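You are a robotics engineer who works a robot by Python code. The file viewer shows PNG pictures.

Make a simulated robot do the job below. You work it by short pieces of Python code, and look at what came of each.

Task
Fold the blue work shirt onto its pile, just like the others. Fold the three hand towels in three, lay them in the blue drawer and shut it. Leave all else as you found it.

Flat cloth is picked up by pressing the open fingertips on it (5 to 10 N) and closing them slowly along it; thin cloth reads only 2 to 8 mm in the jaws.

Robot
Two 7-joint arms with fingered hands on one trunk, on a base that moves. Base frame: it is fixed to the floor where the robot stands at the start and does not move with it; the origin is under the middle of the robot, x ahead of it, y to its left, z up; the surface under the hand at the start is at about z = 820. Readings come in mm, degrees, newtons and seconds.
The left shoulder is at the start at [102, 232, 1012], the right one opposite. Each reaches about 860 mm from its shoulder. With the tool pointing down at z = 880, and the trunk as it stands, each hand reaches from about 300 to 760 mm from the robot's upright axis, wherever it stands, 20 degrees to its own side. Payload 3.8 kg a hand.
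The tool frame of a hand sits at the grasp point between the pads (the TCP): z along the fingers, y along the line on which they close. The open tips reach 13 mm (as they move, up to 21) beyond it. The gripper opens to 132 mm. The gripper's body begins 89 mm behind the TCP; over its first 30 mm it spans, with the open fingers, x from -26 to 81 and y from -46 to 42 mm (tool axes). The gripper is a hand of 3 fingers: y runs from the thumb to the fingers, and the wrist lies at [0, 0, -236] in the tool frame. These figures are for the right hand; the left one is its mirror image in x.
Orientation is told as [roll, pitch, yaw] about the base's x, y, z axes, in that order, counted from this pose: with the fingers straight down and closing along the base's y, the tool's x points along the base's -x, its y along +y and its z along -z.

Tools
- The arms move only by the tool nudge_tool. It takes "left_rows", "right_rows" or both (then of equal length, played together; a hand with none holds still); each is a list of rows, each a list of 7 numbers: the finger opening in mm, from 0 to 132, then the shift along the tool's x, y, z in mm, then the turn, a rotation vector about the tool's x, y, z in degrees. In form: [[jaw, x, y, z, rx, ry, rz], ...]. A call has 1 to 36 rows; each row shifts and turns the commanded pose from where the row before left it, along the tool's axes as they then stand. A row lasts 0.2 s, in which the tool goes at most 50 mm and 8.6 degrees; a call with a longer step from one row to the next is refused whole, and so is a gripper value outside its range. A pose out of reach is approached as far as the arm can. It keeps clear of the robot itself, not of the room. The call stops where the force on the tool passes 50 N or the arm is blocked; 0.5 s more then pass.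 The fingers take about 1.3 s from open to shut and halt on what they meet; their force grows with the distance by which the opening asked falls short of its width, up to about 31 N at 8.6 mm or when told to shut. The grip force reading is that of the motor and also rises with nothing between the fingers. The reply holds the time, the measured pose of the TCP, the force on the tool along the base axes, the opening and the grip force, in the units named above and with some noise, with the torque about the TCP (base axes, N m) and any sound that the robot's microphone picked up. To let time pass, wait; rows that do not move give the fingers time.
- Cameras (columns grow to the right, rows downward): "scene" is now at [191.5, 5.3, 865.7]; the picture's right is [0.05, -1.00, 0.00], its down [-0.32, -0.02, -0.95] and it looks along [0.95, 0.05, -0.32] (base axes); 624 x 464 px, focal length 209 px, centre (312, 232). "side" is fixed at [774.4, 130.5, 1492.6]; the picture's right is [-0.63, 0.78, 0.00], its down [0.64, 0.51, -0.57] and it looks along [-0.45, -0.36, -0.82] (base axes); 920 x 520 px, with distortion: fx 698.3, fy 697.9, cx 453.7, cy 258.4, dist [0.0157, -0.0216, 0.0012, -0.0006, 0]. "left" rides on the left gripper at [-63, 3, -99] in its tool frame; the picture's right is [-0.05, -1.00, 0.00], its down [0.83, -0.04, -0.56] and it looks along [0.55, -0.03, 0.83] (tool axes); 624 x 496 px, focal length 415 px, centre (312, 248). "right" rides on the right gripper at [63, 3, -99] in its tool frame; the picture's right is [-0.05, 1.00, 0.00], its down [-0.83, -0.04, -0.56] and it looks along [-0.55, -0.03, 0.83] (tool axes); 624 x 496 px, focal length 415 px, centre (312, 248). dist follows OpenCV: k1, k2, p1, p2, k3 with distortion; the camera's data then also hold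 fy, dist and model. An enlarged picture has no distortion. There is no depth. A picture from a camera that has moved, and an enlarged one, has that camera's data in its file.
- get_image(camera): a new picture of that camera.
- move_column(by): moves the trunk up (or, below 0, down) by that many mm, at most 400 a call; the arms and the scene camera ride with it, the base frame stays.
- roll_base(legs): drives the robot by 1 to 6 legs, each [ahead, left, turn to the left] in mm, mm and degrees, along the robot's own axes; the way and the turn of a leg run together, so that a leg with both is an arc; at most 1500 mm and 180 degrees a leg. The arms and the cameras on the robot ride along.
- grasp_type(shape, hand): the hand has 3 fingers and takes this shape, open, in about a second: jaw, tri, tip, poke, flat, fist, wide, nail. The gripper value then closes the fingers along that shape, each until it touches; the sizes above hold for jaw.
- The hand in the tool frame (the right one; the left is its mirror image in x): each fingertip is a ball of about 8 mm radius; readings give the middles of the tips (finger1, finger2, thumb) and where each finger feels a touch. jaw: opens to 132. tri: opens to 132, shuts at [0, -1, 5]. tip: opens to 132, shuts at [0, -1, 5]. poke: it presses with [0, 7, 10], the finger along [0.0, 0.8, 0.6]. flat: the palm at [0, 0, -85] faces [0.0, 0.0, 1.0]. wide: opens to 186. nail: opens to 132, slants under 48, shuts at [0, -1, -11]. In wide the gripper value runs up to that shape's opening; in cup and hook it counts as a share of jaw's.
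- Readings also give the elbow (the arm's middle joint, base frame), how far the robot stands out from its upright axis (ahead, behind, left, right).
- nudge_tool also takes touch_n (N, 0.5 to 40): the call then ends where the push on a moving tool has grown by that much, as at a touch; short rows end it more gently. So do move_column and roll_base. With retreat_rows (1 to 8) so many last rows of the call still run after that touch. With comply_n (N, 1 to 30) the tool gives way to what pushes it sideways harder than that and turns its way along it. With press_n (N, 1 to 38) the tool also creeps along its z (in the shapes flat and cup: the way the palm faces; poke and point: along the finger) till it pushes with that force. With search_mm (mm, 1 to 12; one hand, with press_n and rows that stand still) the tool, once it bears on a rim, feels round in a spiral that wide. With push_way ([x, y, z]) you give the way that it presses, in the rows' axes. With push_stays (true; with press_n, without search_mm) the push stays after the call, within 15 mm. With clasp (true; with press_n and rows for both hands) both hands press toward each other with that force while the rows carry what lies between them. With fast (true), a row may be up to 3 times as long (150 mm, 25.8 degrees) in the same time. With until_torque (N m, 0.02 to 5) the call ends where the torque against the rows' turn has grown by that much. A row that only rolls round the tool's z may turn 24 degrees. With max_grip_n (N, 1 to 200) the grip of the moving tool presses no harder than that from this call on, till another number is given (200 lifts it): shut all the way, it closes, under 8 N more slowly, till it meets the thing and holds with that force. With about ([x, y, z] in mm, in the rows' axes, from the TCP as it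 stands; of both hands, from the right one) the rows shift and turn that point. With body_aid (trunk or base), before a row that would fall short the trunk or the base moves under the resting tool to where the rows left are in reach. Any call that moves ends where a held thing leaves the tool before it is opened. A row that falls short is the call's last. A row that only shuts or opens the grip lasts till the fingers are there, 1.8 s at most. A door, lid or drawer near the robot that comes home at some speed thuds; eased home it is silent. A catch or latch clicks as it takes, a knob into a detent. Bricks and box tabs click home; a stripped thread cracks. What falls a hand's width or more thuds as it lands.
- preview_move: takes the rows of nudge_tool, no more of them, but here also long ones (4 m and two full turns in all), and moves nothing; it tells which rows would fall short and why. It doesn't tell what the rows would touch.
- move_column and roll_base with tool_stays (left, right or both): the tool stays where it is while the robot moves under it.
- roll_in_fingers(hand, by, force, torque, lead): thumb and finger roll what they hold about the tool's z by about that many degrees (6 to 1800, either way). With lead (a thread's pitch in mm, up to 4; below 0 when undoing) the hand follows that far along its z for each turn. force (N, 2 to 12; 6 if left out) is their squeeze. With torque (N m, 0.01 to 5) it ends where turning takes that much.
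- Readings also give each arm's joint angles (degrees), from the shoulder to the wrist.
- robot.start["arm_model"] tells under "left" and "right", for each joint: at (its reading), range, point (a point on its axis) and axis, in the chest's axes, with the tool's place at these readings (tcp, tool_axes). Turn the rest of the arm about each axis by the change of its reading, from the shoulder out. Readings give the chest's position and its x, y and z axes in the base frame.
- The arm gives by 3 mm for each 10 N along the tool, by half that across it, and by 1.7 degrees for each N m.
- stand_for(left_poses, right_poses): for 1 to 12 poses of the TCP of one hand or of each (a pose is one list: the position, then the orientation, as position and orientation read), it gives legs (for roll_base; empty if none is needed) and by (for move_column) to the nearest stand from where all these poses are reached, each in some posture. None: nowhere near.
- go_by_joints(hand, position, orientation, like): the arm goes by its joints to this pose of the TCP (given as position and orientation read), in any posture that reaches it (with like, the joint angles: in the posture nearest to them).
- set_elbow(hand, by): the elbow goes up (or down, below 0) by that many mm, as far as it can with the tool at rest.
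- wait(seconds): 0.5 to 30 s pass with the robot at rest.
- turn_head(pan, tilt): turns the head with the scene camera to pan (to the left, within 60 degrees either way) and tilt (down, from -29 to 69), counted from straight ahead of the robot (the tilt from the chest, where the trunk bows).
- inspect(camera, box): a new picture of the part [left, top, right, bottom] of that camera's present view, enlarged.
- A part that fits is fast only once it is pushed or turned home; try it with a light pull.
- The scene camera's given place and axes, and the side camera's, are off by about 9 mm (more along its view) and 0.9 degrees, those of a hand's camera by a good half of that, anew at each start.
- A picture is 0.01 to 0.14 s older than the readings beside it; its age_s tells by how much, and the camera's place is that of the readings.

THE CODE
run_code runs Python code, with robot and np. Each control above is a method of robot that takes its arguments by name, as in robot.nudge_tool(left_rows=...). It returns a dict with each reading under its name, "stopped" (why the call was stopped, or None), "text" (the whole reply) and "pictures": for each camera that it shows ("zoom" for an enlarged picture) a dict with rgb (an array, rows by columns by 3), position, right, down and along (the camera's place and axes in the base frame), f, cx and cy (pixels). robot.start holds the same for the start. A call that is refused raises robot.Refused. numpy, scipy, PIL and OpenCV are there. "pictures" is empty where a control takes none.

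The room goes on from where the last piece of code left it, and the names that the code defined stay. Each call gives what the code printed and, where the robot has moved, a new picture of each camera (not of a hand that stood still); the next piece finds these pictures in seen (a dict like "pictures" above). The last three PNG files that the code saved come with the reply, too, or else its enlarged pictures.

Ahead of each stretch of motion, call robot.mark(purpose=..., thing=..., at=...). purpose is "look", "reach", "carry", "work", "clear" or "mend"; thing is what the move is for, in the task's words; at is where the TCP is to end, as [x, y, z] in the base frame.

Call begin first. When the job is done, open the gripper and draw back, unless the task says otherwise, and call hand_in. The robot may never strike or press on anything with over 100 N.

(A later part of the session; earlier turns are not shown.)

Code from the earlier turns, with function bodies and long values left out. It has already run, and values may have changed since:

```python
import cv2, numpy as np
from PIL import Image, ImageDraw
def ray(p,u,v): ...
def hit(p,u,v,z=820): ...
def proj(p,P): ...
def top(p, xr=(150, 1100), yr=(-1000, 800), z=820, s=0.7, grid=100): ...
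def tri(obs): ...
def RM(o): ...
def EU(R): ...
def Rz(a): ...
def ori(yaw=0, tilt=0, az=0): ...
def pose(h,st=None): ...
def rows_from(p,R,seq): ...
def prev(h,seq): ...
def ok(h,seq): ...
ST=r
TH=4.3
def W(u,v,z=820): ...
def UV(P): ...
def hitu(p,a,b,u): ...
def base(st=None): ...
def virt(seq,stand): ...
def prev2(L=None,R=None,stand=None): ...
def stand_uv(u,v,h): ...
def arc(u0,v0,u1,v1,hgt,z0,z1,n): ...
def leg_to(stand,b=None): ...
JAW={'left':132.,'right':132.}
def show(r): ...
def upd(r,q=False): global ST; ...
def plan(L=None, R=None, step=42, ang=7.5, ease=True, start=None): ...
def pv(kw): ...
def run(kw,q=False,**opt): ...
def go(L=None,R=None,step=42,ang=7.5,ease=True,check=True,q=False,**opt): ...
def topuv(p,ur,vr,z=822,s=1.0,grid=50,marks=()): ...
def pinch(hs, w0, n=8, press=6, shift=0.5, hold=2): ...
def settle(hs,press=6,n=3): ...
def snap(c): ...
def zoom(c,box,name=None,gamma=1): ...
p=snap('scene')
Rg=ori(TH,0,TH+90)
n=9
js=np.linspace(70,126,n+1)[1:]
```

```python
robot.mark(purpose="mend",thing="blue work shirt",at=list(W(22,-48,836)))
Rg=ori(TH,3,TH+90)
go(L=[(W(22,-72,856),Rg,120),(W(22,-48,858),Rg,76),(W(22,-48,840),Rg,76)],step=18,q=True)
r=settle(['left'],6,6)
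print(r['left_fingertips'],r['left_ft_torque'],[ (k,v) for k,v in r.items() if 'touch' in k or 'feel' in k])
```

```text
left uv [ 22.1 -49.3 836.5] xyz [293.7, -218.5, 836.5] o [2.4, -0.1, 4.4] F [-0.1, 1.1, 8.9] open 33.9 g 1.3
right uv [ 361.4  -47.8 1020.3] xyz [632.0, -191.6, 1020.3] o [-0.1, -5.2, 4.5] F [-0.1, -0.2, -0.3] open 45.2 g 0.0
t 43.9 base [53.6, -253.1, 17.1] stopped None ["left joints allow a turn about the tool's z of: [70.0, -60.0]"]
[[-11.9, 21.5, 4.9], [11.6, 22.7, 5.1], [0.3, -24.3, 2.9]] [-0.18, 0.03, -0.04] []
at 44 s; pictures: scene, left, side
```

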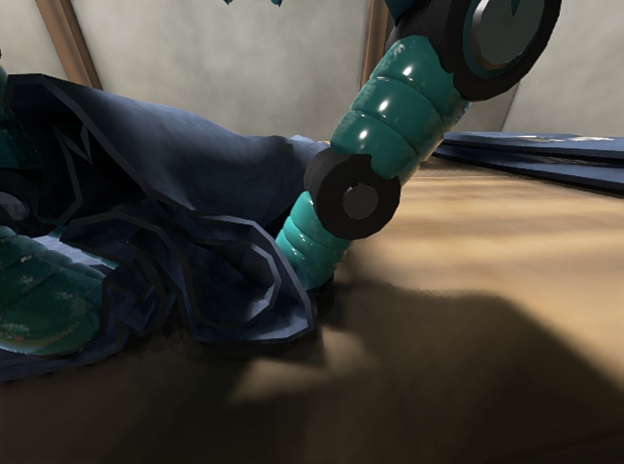

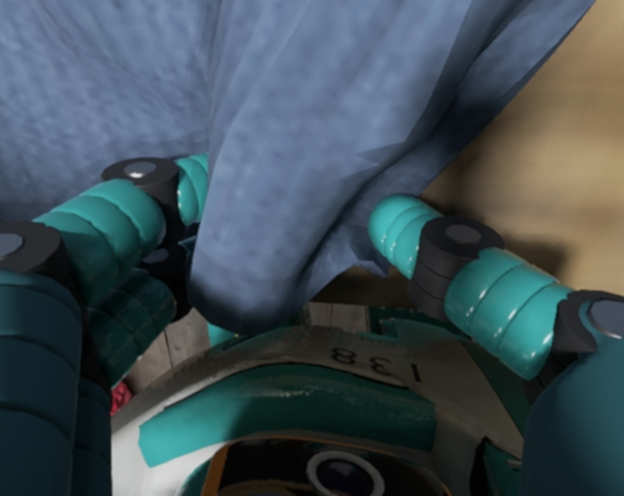

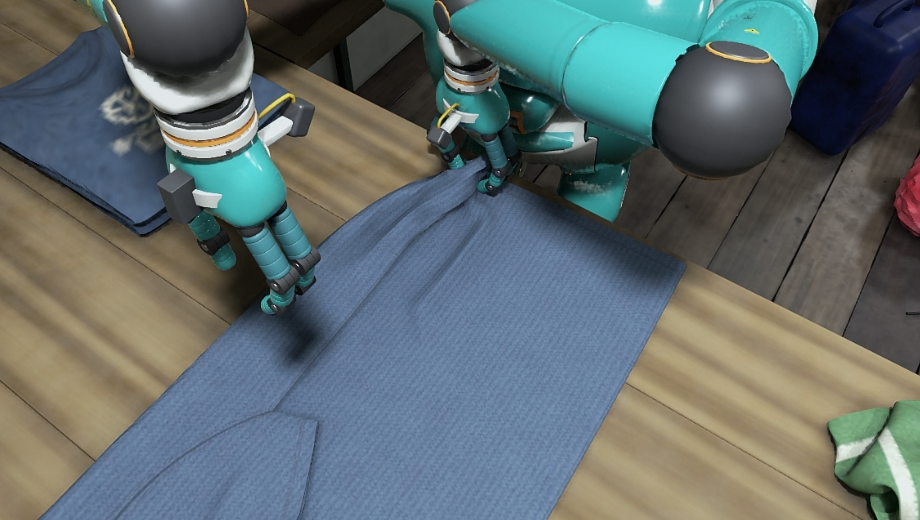

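```python
print(ST['text'])
z1=zoom('left',[280,130,480,290],'a.png',0.5)
z2=zoom('side',[380,120,560,240],'b.png',0.7)
z3=zoom('scene',[180,180,400,360],'c.png',0.5)
```

```text
t: 43.9
left_position: [293.7, -218.5, 836.5]
left_orientation: [2.4, -0.1, 4.4]
left_wrist_force: [-0.1, 1.1, 8.9]
left_mean force: [0.11, 0.13, 5.4]
left_ft_torque: [-0.18, 0.03, -0.04]
left_opening: 33.9
left_gripper_force: 1.3
left_shape: jaw
left_fingertips: [[-11.9, 21.5, 4.9], [11.6, 22.7, 5.1], [0.3, -24.3, 2.9]]
left_joint angles: [144.6, 30.6, -82.2, 130.6, -72.0, 75.3, 25.2]
left_elbow: [371.8, 48.6, 1151.5]
right_position: [632.0, -191.6, 1020.3]
right_orientation: [-0.1, -5.2, 4.5]
right_wrist_force: [-0.1, -0.2, -0.3]
right_mean force: [0.21, 0.17, -0.12]
right_ft_torque: [0.0, 0.02, 0.0]
right_opening: 45.2
right_gripper_force: 0.0
right_shape: jaw
right_fingertips: [[12.4, 29.9, 4.9], [-12.7, 30.1, 4.9], [-0.6, -32.6, 4.0]]
right_joint angles: [142.1, 54.0, -75.6, 76.8, 105.9, -105.6, -20.9]
right_elbow: [512.4, -459.6, 1156.0]
left joints allow a turn about the tool's z of: [70.0, -60.0]
trunk travel left (down, up): [-307.0, 174.0]
robot x, y, heading: [53.6, -253.1, 17.1]
stands out: [606.0, 288.0, 295.0, 398.0]
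chest position: [104.1, -239.9, 1009.2]
chest axes: [[0.8093, 0.2515, -0.5309], [-0.2968, 0.9549, -0.0001], [0.507, 0.1577, 0.8474]]
head pan, tilt: [-22.0, 27.0]
at 44 s; pictures: a.png, b.png, c.png
```

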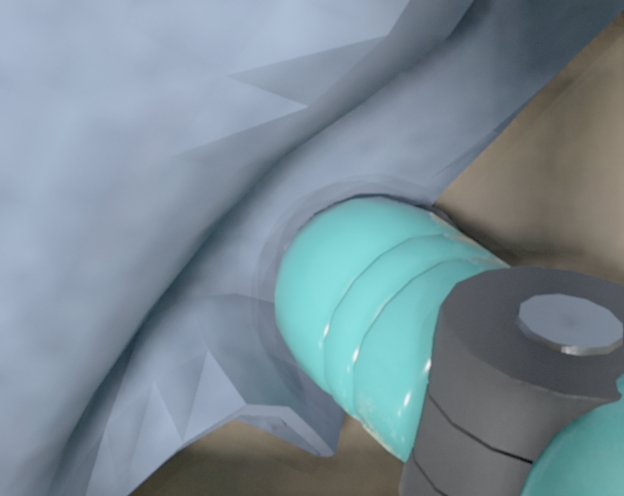

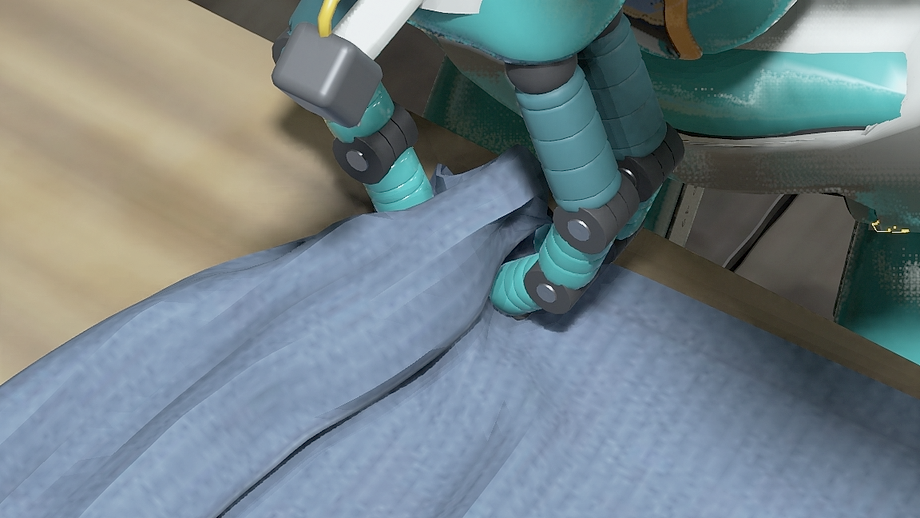

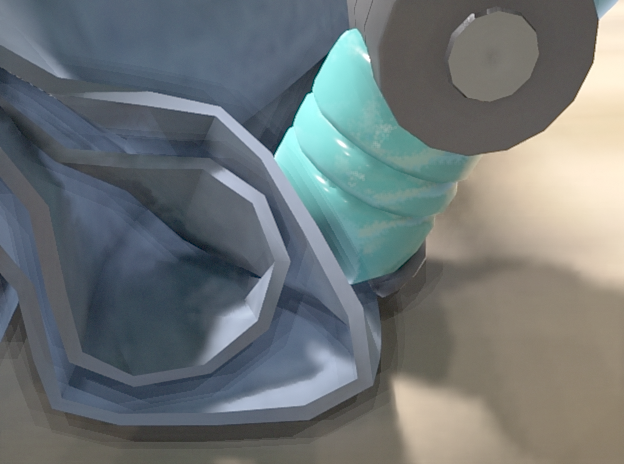

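```python
robot.mark(purpose="mend",thing="blue work shirt",at=list(W(22,-83,835)))
rows=[[80,0,-6,0,0,0,0],[84,0,-6,0,0,0,0],[88,0,-4,0,0,0,0]]+[[float(j),0,-18/8,0,-0.15,0,0] for j in np.linspace(92,126,8)]+[[126,0,0,0,0,0,0]]
r=upd(robot.nudge_tool(left_rows=rows,press_n=7)); JAW['left']=126.
print(r['left_fingertips'],r['left_ft_torque'])
topuv(snap('side'),(-60,400),(-300,300),z=824,s=1.5).save('b.png')
```

```text
left uv [ 22.1 -83.3 835.4] xyz [296.3, -252.4, 835.4] o [2.3, -0.1, 4.2] F [0.5, 0.6, 10.1] open 126.3 g 0.1
right uv [ 361.3  -47.7 1020.4] xyz [631.9, -191.5, 1020.4] o [-0.1, -5.2, 4.5] F [0.0, 0.6, -0.8] open 45.2 g 0.0
t 46.8 base [53.6, -253.1, 17.1] stopped None ["left joints allow a turn about the tool's z of: [70.0, -40.0]"]
[[-11.5, 72.1, 5.0], [12.3, 70.4, 4.7], [0.1, -73.6, 4.4]] [-0.77, -0.09, 0.06]
at 47 s; pictures: scene, left, side, b.png
```

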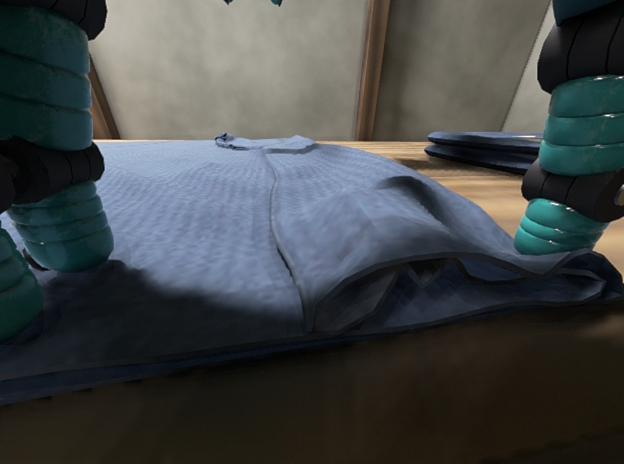

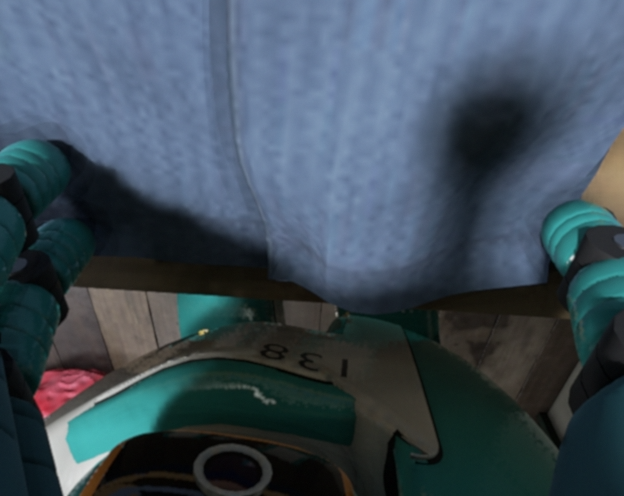

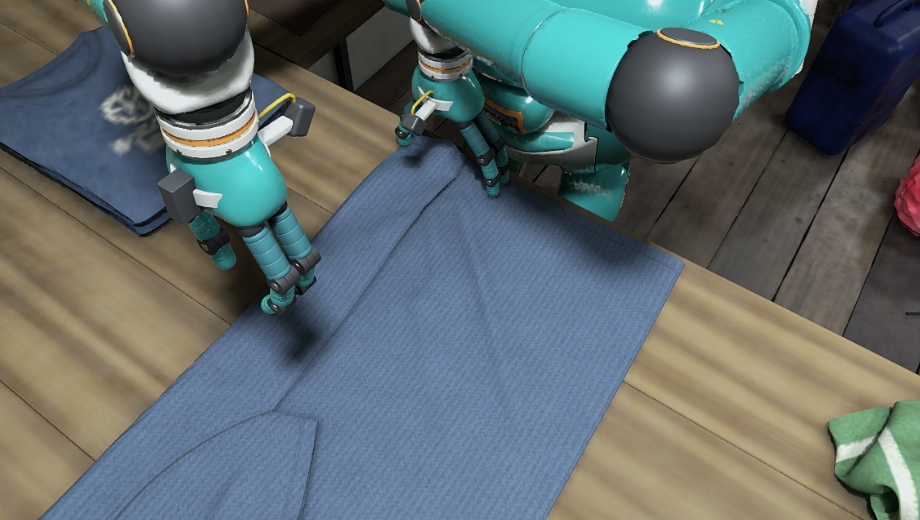

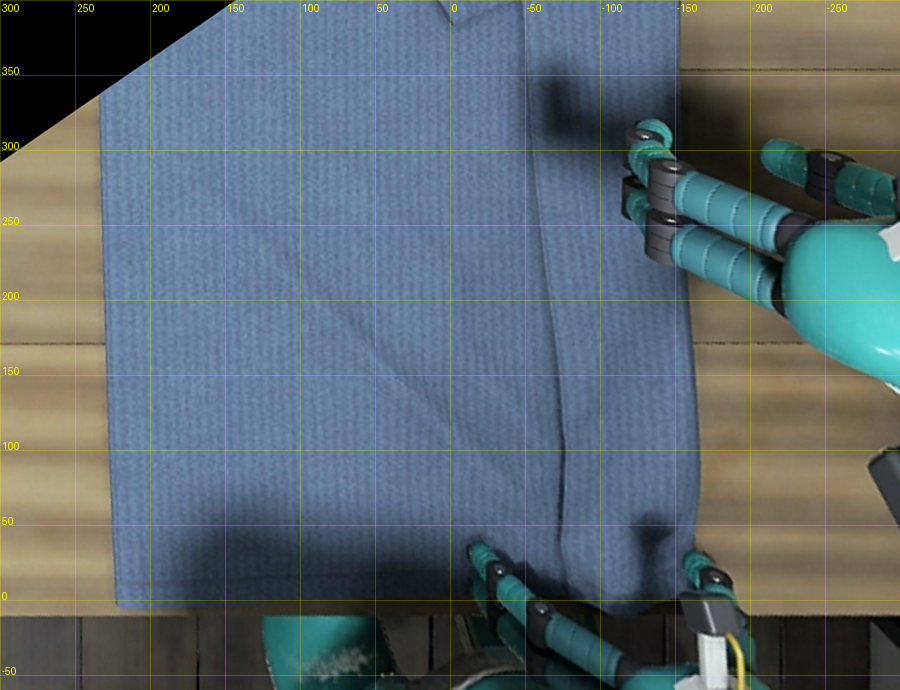

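```python
robot.mark(purpose="clear",thing="blue work shirt",at=list(W(200,100,930)))
RL=pose('left')[1]
go(L=[(W(23,-83,865),RL,126),(W(70,-20,915),ori(TH),126),(W(260,170,960),ori(TH),100)],step=40)
for yawR in (TH,TH-180):
  for vb,hd in [(45,-8.5),(60,-8.5),(60,-14)]:
    st=stand_uv(-220,vb,hd)
    for t1 in (10,20,30):
        Rs=[(W(250,-100,960),ori(TH+(yawR-TH)*0.33),45),(W(150,0,940),ori(TH+(yawR-TH)*0.66),45),(W(60,150,900),ori(yawR),45),(W(22,195,836),ori(yawR),45)]+[(p,ori(yawR),0) for p in arc(22,180,22,50,50,838,840,6)]
        Ls=[(W(400,320,900),ori(TH),45)]*3+[(W(520,335,836),ori(TH,2,TH),45)]+[(p,ori(TH,2+(t1)*(i+1)/6,TH-25),0) for i,p in enumerate(arc(520,325,520,-65,130,838,840,6))]
        t=prev2(Ls,Rs,st)
        if t.startswith('every'): break
    print(yawR,vb,hd,t1,t[:300])
```

```text
left uv [259.5 168.9 963.2] xyz [514.1, 16.9, 963.2] o [1.7, 0.3, 4.2] F [-0.2, -0.1, 0.2] open 99.3 g 0.0
right uv [ 361.7  -48.  1020.3] xyz [632.3, -191.7, 1020.3] o [-0.1, -5.2, 4.5] F [0.1, -0.4, -0.4] open 45.2 g 0.0
t 49.6 base [53.6, -253.1, 17.1] stopped None ["left joints allow a turn about the tool's z of: [130.0, -220.0]"]
4.3 45 -8.5 30 right hand would fall short: row 4, 5, 6, 9, 10 (row 4: the arm would meet the other arm; short by 24.0 mm and 0.0 degrees; the last pose is in reach with the trunk moved by -100.0 mm; with body_aid the robot looks for a place from which the rows are in reach)
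4.3 60 -8.5 30 right hand would fall short: row 9, 10 (row 9: the arm would meet the robot's body; short by 9.0 mm and 0.0 degrees; the last pose is in reach with the trunk moved by -100.0 mm; with body_aid the robot looks for a place from which the rows are in reach)
4.3 60 -14 30 right hand would fall short: row 4, 5, 6, 9, 10 (row 4: the arm would meet the other arm; short by 49.0 mm and 0.0 degrees; the last pose is in reach with the trunk moved by -100.0 mm; with body_aid the robot looks for a place from which the rows are in reach)
-175.7 45 -8.5 30 right hand would fall short: row 3, 4, 5, 6, 7, 8, 9, 10 (row 3: joint 1, 7 at its end (1 is at the shoulder); short by 21.0 mm and 7.0 degrees; another posture of the arm reaches the last pose; with body_aid the robot looks for a place from which the rows are in reach)
-175.7 60 -8.5 30 right hand would fall short: row 3, 4, 5, 6, 7, 8, 9, 10 (row 3: joint 1, 7 at its end (1 is at the shoulder); short by 21.0 mm and 7.0 degrees; another posture of the arm reaches the last pose; with body_aid the robot looks for a place from which the rows are in reach)
-175.7 60 -14 30 right hand would fall short: row 3, 4, 5, 6, 7, 8, 9, 10 (row 3: joint 1, 7 at its end (1 is at the shoulder); short by 12.0 mm and 4.0 degrees; another posture of the arm reaches the last pose; with body_aid the robot looks for a place from which the rows are in reach)
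at 50 s; pictures: scene, left, side
```

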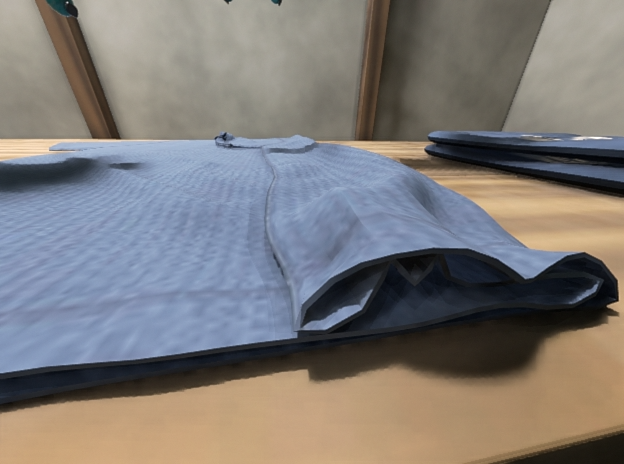

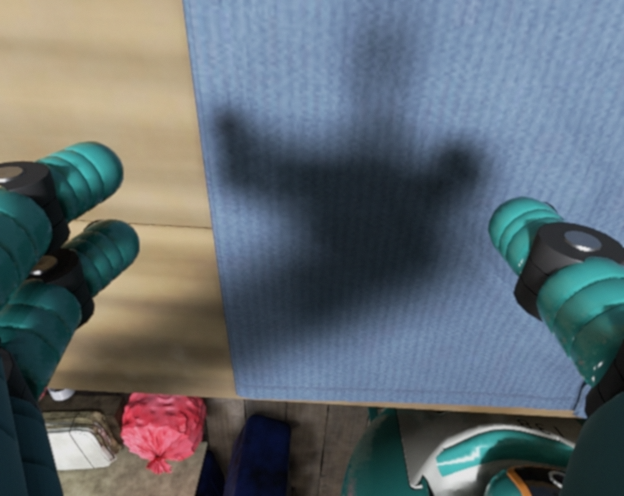

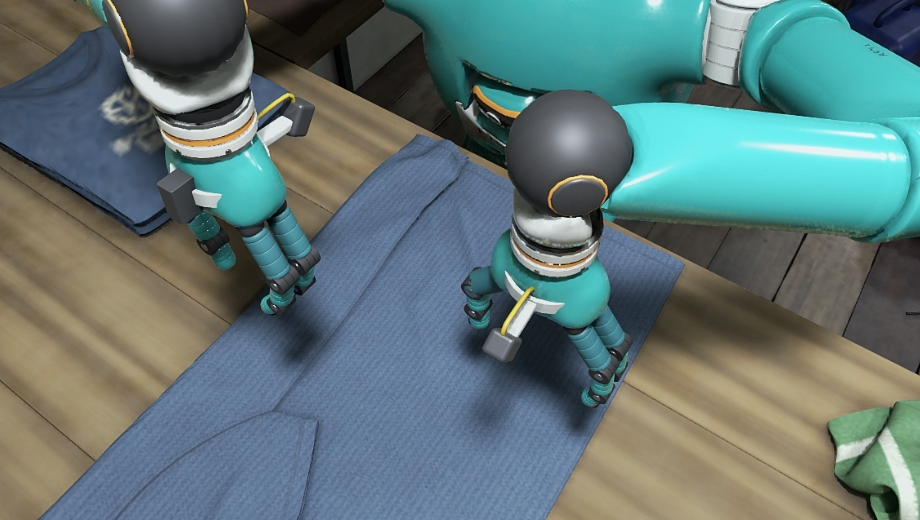

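```python
for vb,hd in [(60,-8.5),(70,-8.5),(70,-6)]:
    st=stand_uv(-220,vb,hd)
    for t1 in (10,20,30,40):
        Rs=[(W(250,-100,960),ori(TH),45),(W(150,0,940),ori(TH),45),(W(60,150,900),ori(TH),45),(W(22,200,834),ori(TH),45)]+[(p,ori(TH,12*min(1,(i+1)/3),TH+180),0) for i,p in enumerate(arc(22,185,22,40,55,838,840,6))]
        Ls=[(W(400,320,900),ori(TH),45)]*3+[(W(520,345,834),ori(TH,0,TH),45)]+[(p,ori(TH,(t1)*(i+1)/6,TH-25),0) for i,p in enumerate(arc(520,335,520,-85,140,838,840,6))]
        t=prev2(Ls,Rs,st)
        if t.startswith('every'): break
    print(vb,hd,t1,t[:300])
```

```text
60 -8.5 20 every row is in reach
70 -8.5 20 every row is in reach
70 -6 30 every row is in reach
at 50 s; pictures: scene, side
```

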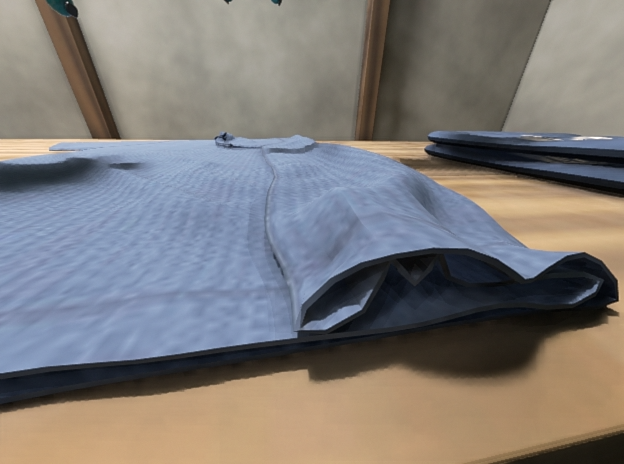

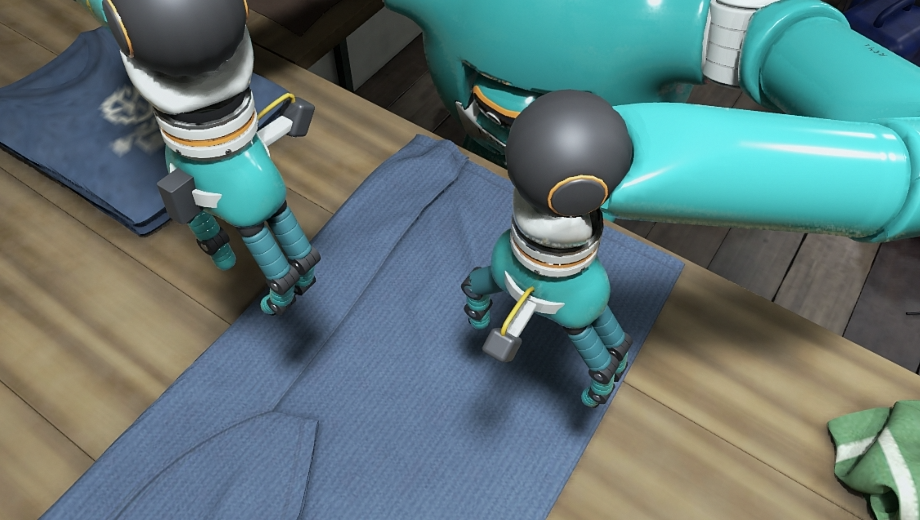

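```python
robot.mark(purpose="reach",thing="blue work shirt",at=list(W(22,195,866)))
upd(robot.roll_base(legs=[leg_to(stand_uv(-220,65,-8.5))]),q=True)
upd(robot.turn_head(pan=25,tilt=18),q=True)
go(R=[(W(150,20,950),ori(TH),35),(W(60,150,900),ori(TH),30),(W(22,195,866),ori(TH),30)],L=[(W(400,300,930),ori(TH),60),(W(490,335,895),ori(TH),35),(W(520,342,868),ori(TH),30)])
topuv(snap('left'),(400,650),(200,450),z=822,s=2.5,grid=20).save('a.png')
topuv(snap('right'),(-40,210),(80,330),z=822,s=2.5,grid=20).save('b.png')
```

```text
NOT MOVED: right hand would fall short: row 14 (row 14: the arm would meet the other arm; short by 12.0 mm and 0.0 degrees; the last pose is in reach with the trunk moved by 50.0 mm; with body_aid the robot looks for a place from which the rows are in reach)
Traceback (most recent call last):
  File "code32", line 4, in <module>
    go(R=[(W(150,20,950),ori(TH),35),(W(60,150,900),ori(TH),30),(W(22,195,866),ori(TH),30)],L=[(W(400,300,930),ori(TH),60),(W(490,335,895),ori(TH),35),(W(520,342,868),ori(TH),30)])
    ~~^^^^^^^^^^^^^^^^^^^^^^^^^^^^^^^^^^^^^^^^^^^^^^^^^^^^^^^^^^^^^^^^^^^^^^^^^^^^^^^^^^^^^^^^^^^^^^^^^^^^^^^^^^^^^^^^^^^^^^^^^^^^^^^^^^^^^^^^^^^^^^^^^^^^^^^^^^^^^^^^^^^^^^^^^^^^^^
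  File "code15", line 63, in go
    if not t.startswith('every'): print('NOT MOVED:',t); raise RuntimeError('reach')
                                                         ^^^^^^^^^^^^^^^^^^^^^^^^^^^
RuntimeError: reach
at 53 s; pictures: scene, right, left, side
```

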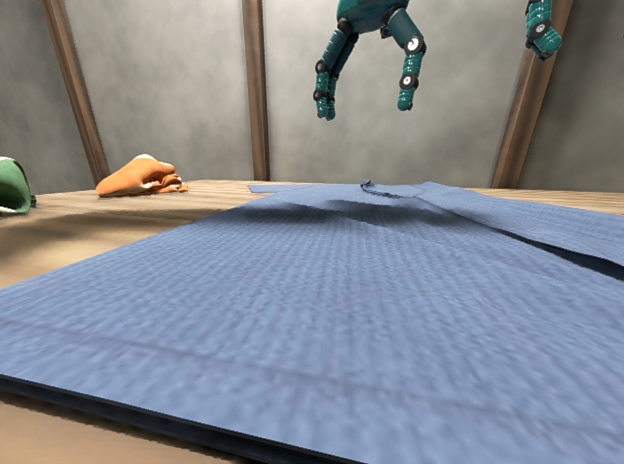

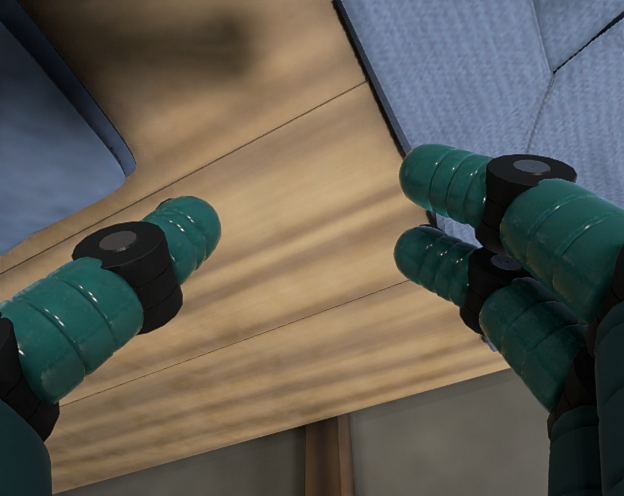

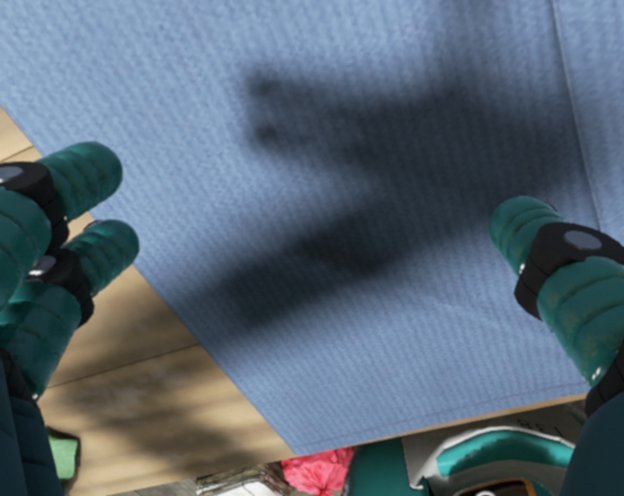

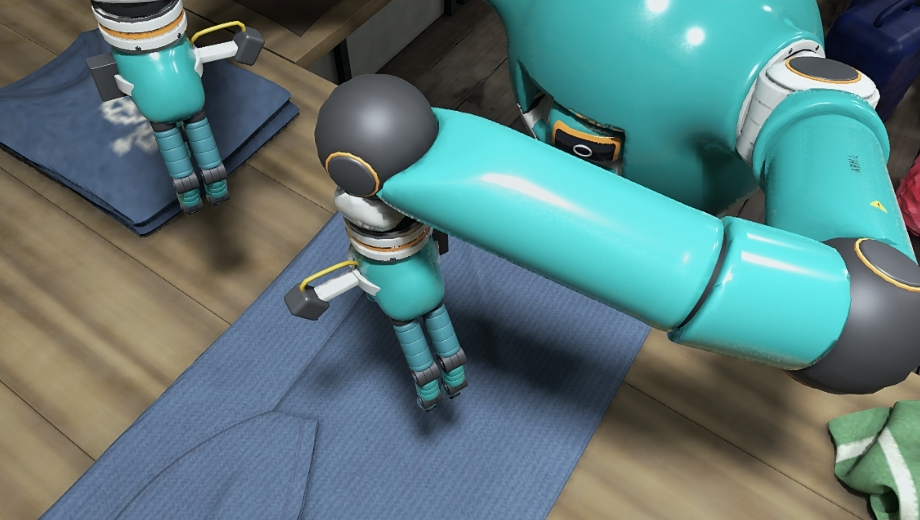

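```python
print(base(), UV(list(base()[:2])+[0]), ST['left_elbow'])
for tl,ug,vg in [(2,22,195),(3,22,195),(4,22,195),(3,35,197),(3,15,197)]:
  for path in (0,1):
    Rr=ori(TH,tl,TH+90)
    Ls=[(W(400,300,930),ori(TH),60),(W(490,335,895),ori(TH),35),(W(520,342,868),ori(TH),30),(W(520,342,835),ori(TH),30)] if path==0 else [(W(400,330,930),ori(TH),60),(W(490,370,880),ori(TH),35),(W(520,345,860),ori(TH),30),(W(520,345,835),ori(TH),30)]
    kw=plan(R=[(W(150,20,950),Rr,35),(W(60,150,900),Rr,30),(W(ug,vg,860),Rr,30),(W(ug,vg,835),Rr,30)],L=Ls)
    print(tl,ug,vg,path,pv(kw)[:150])
```

```text
[  43.5 -126.8   -8.2] [-220.6   60.9    0. ] [465.4, 183.2, 1129.9]
2 22 195 0 right hand would fall short: row 14 (row 14: the arm would meet the other arm; short by 19.0 mm and 0.0 degrees; another posture of the arm reaches th
2 22 195 1 right hand would fall short: row 15 (row 15: the arm would meet the other arm; short by 13.0 mm and 0.0 degrees; another posture of the arm reaches th
3 22 195 0 every row is in reach
3 22 195 1 right hand would fall short: row 15 (row 15: the arm would meet the other arm; short by 7.0 mm and 0.0 degrees; another posture of the arm reaches the
4 22 195 0 every row is in reach
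4 22 195 1 every row is in reach
3 35 197 0 every row is in reach
3 35 197 1 every row is in reach
3 15 197 0 right hand would fall short: row 13, 14 (row 13: the arm would meet the other arm; short by 4.0 mm and 0.0 degrees; another posture of the arm reaches
3 15 197 1 right hand would fall short: row 15 (row 15: the arm would meet the other arm; short by 27.0 mm and 0.0 degrees; another posture of the arm reaches th
at 53 s; pictures: scene, side
```

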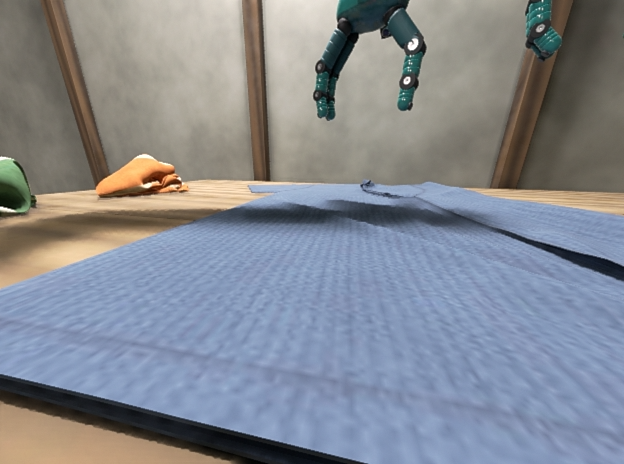

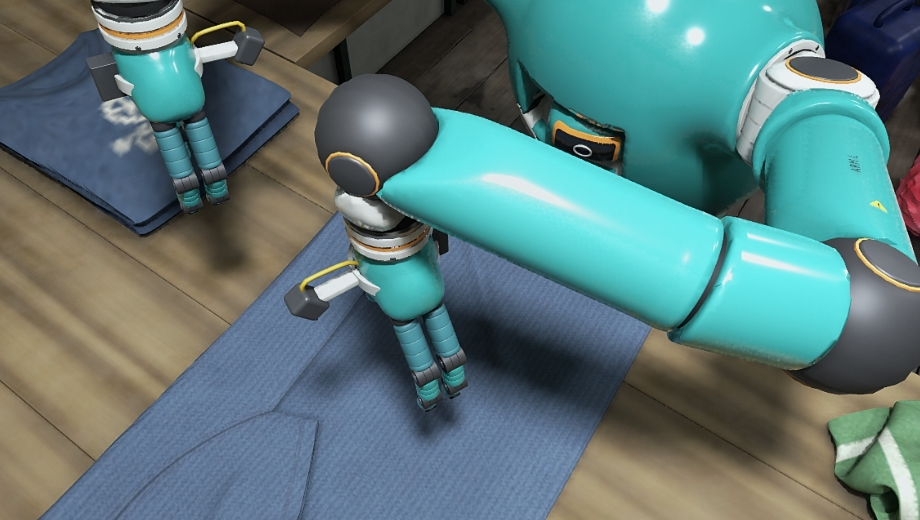

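```python
robot.mark(purpose="reach",thing="blue work shirt",at=list(W(27,194,860)))
Rr=ori(TH,3.5,TH+90)
go(R=[(W(150,20,950),Rr,35),(W(60,150,900),Rr,30),(W(27,194,860),Rr,30)],L=[(W(400,300,930),ori(TH),60),(W(490,335,895),ori(TH),35),(W(520,342,866),ori(TH),30)])
topuv(snap('left'),(400,650),(200,450),z=822,s=2.5,grid=20).save('a.png')
topuv(snap('right'),(-40,210),(80,330),z=822,s=2.5,grid=20).save('b.png')
```

```text
left uv [519.  341.9 866.3] xyz [759.9, 208.9, 866.3] o [0.2, 0.3, 4.0] F [0.0, -0.3, -0.2] open 28.6 g 0.0
right uv [ 26.1 195.7 862.7] xyz [279.4, 26.1, 862.7] o [3.4, -0.2, 4.4] F [-0.3, 0.1, -0.1] open 30.4 g 0.0
t 56.5 base [43.5, -126.8, -8.2] stopped None ["left joints allow a turn about the tool's z of: [90.0, -250.0]", "right joints allow a turn about the tool's z of: [0.0, -200.0]"]
at 56 s; pictures: scene, right, left, side, a.png, b.png
```

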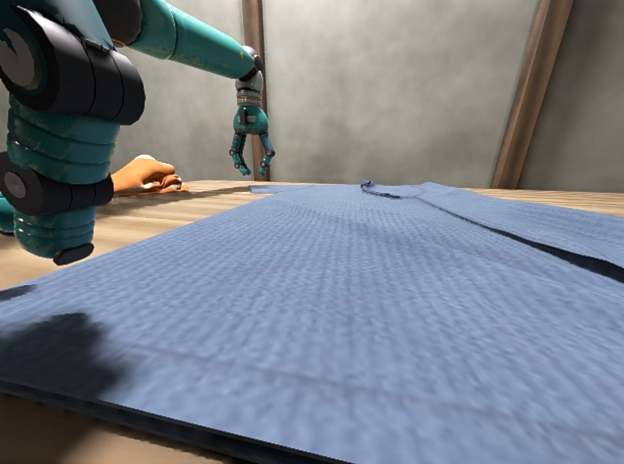

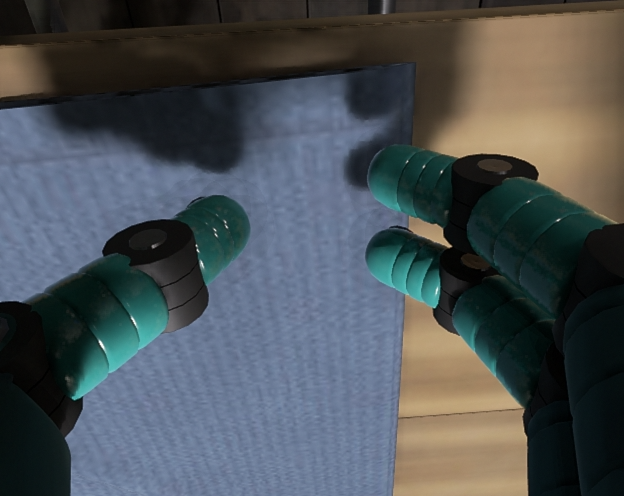

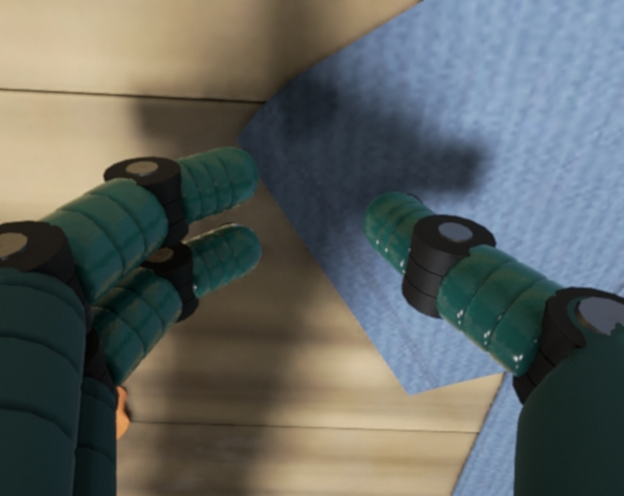

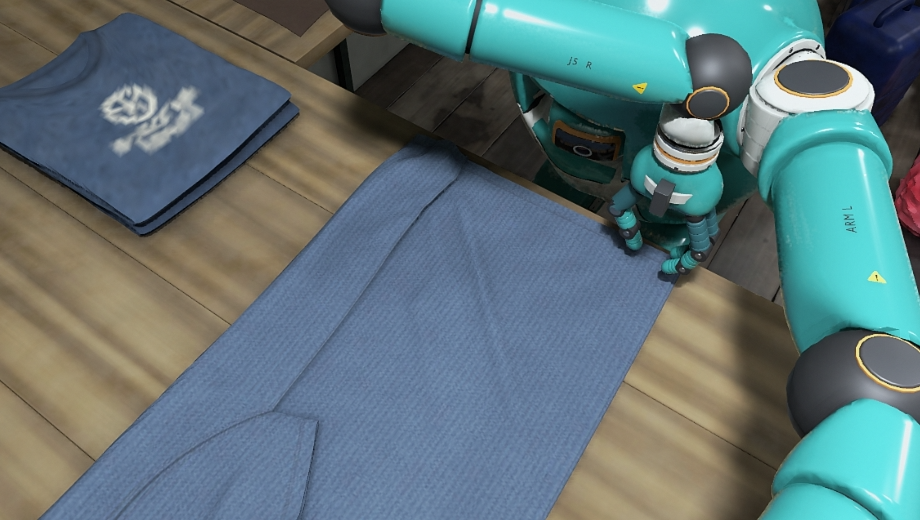

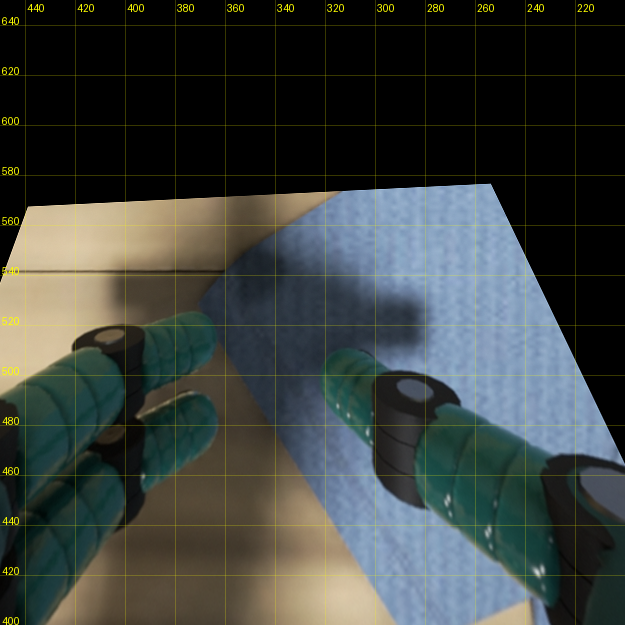

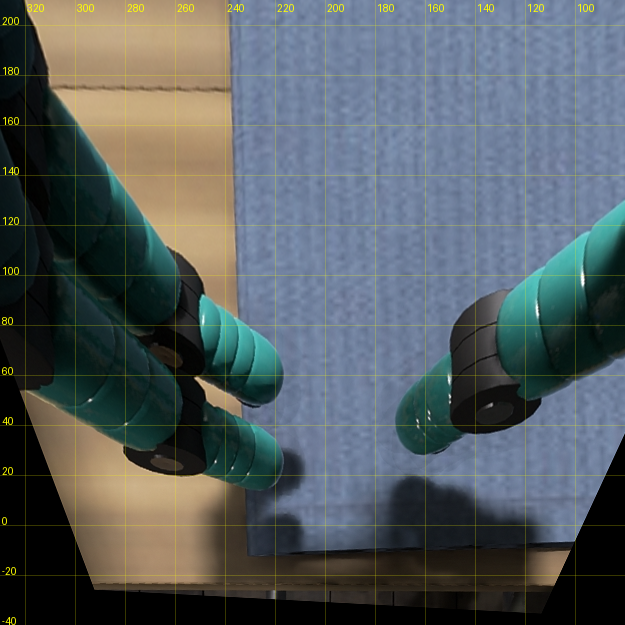

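```python
def draw_tips(p,h,st):
    im=Image.fromarray(p['rgb']).resize((1248,992),Image.LANCZOS); d=ImageDraw.Draw(im)
    P,R=pose(h,st)
    for t in st[h+'_fingertips']:
        q=proj(p,P+R@np.array(t)); r=8*p['f']/q[2]
        d.ellipse([2*(q[0]-r),2*(q[1]-r),2*(q[0]+r),2*(q[1]+r)],outline=(255,0,0)); print(h,t,q.round(1),round(r,1))
    return im
draw_tips(seen['right'],'right',ST).crop((200,200,1100,700)).save('a.png')
draw_tips(seen['left'],'left',ST).crop((200,200,1100,700)).save('b.png')
```

```text
right [12.0, 22.8, 5.0] [398.  193.6 113.4] 29.3
right [-12.3, 22.9, 3.9] [394.  267.5 126. ] 26.4
right [-0.1, -24.4, 3.8] [232.7 240.9 120.4] 27.6
left [-12.7, 22.7, 6.0] [236.7 176.  113.7] 29.2
left [11.8, 22.1, 4.6] [241.7 252.7 126.2] 26.3
left [0.1, -22.9, 4.3] [395.2 227.1 120.8] 27.5
at 56 s; pictures: a.png, b.png
```

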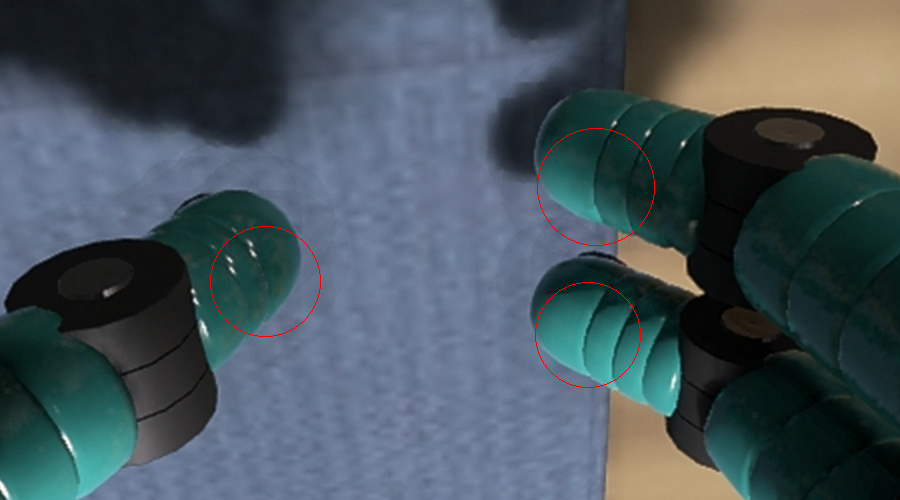

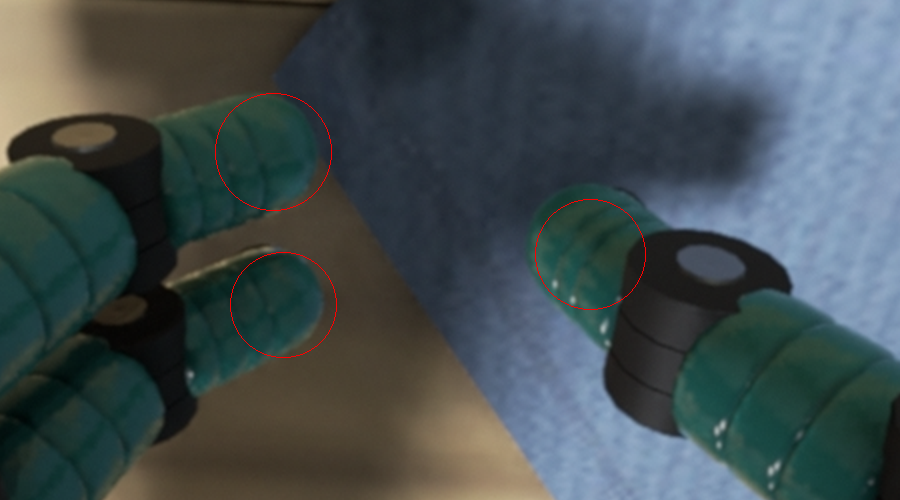

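```python
CORR={'right':(1.7,4.4),'left':(1.7,0.9)}
def fix(p,c):
    if c in CORR and not p.get('fixed'):
        p=dict(p); p['position']=np.array(p['position'])+CORR[c][0]*np.array(p['right'])+CORR[c][1]*np.array(p['down']); p['fixed']=True
    return p
def snap(c): return fix(robot.get_image(camera=c)['pictures'][c],c)
def zoom(c,box,name=None,gamma=1):
    z=fix(robot.inspect(camera=c,box=[int(b) for b in box])['pictures']['zoom'],c)
    if name: Image.fromarray((255*(z['rgb']/255.)**gamma).astype(np.uint8)).save(name)
    return z
def bear(hs,press=6,n=5):
    for i in range(3):
        r=settle(hs,press,n if i==0 else 3)
        if all(np.linalg.norm(r[h+'_wrist_force'])>0.6*press for h in hs): return r
    raise RuntimeError('no contact')
robot.mark(purpose="reach",thing="blue work shirt",at=list(W(26,198,835)))
go(R=[(W(26,198,839),ori(TH,3,TH+90),30)],L=[(W(525,332,848),ori(TH,1,TH+90),30),][:0]+[(W(525,331,839),ori(TH,1,TH+90),30)],step=20,q=True)
bear(['left','right'])
robot.mark(purpose="work",thing="blue work shirt",at=list(W(26,186,834)))
r=pinch({'left':-1,'right':-1},30,n=7,press=6,shift=0.45)
topuv(snap('side'),(-60,600),(-300,400),z=824,s=1.3).save('b.png')
```

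```text
left uv [525.7 330.3 835.7] xyz [767.5, 197.8, 835.7] o [0.6, -0.4, 4.8] F [0.8, -0.3, 5.1] open 30.7 g 0.0
right uv [ 24.1 196.9 837. ] xyz [277.3, 27.2, 837.0] o [3.2, 0.3, 4.4] F [1.3, -1.6, 7.9] open 29.7 g 0.1
t 58.6 base [43.5, -126.8, -8.2] stopped None ["left joints allow a turn about the tool's z of: [90.0, -240.0]", "right joints allow a turn about the tool's z of: [160.0, -200.0]"]
left uv [525.9 319.2 832.8] xyz [768.5, 186.7, 832.8] o [0.8, -0.4, 4.7] F [0.0, 1.9, 8.0] open 3.0 g 31.3
right uv [ 24.9 184.6 829.2] xyz [279.0, 14.9, 829.2] o [3.5, 0.4, 4.4] F [-0.2, 1.5, 4.1] open 0.0 g 30.6
t 60.9 base [43.5, -126.8, -8.2] stopped None ["left joints allow a turn about the tool's z of: [100.0, -240.0]", "right joints allow a turn about the tool's z of: [160.0, -200.0]"]
at 61 s; pictures: scene, right, left, side, b.png
```

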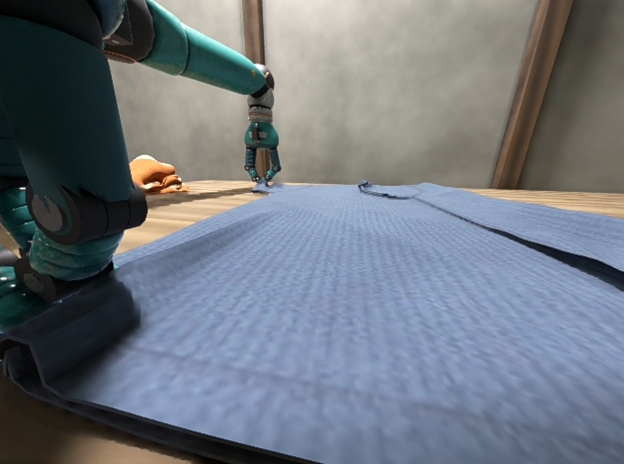

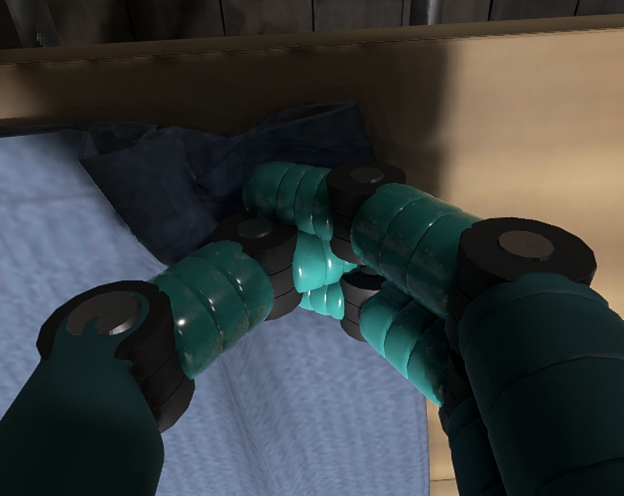

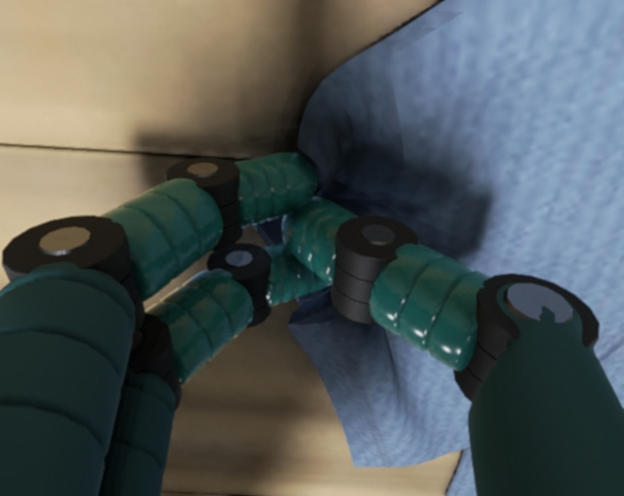

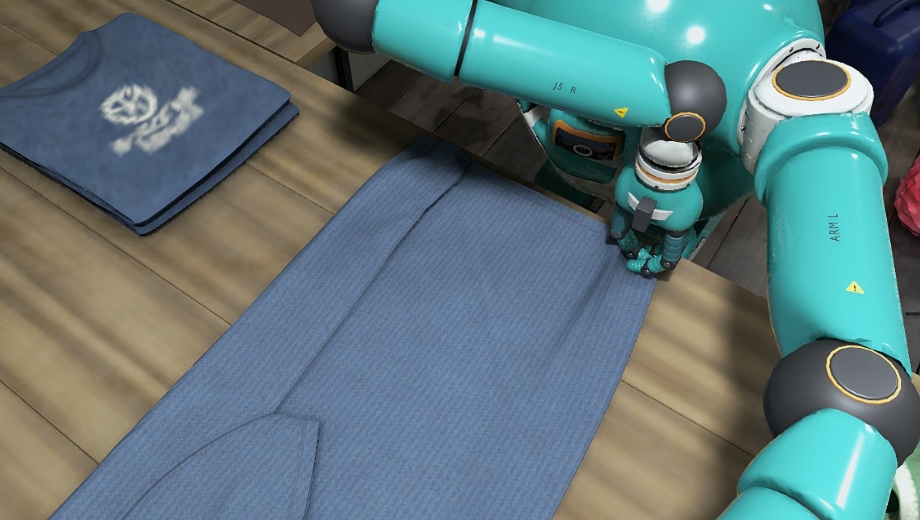

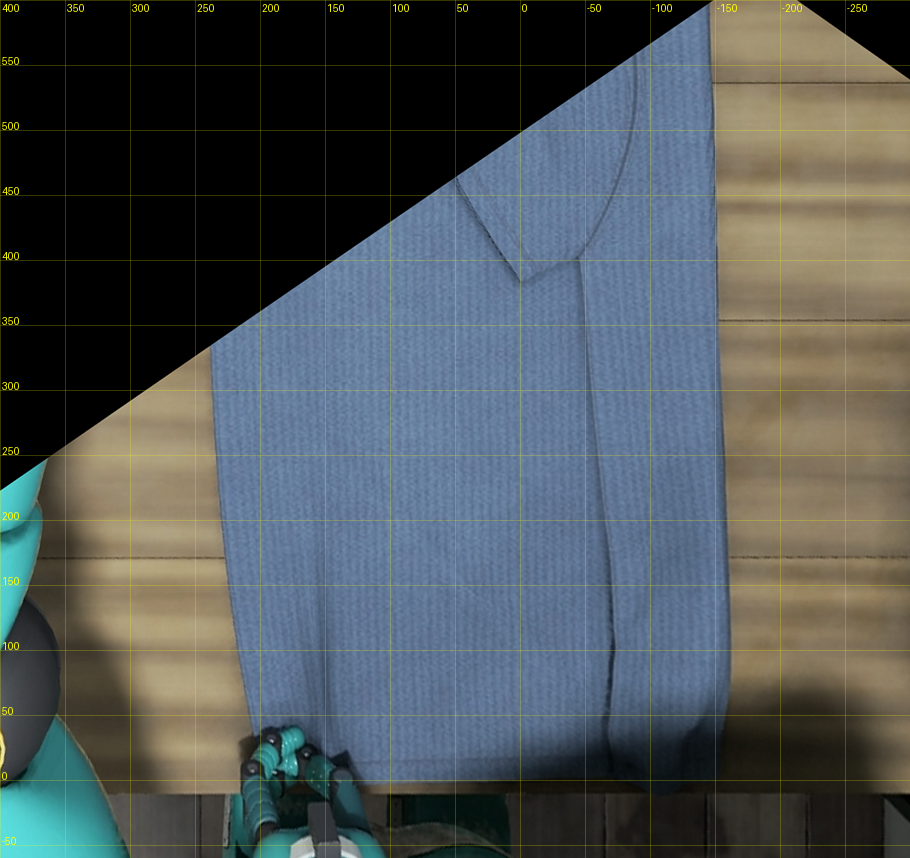

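```python
print(ST['left_fingertips'],ST['right_fingertips'])
z1=zoom('right',[150,80,450,340],'a.png',0.5)
z2=zoom('side',[580,200,720,300],'b.png',0.7)
z3=zoom('left',[180,100,420,340],'c.png',0.6)
```

```text
[[-12.4, 7.3, 2.5], [12.2, -0.8, 1.4], [0.3, -1.1, -1.2]] [[12.3, -7.0, -0.1], [-11.8, -4.8, -0.5], [0.1, 9.0, -4.4]]
at 61 s; pictures: a.png, b.png, c.png
```

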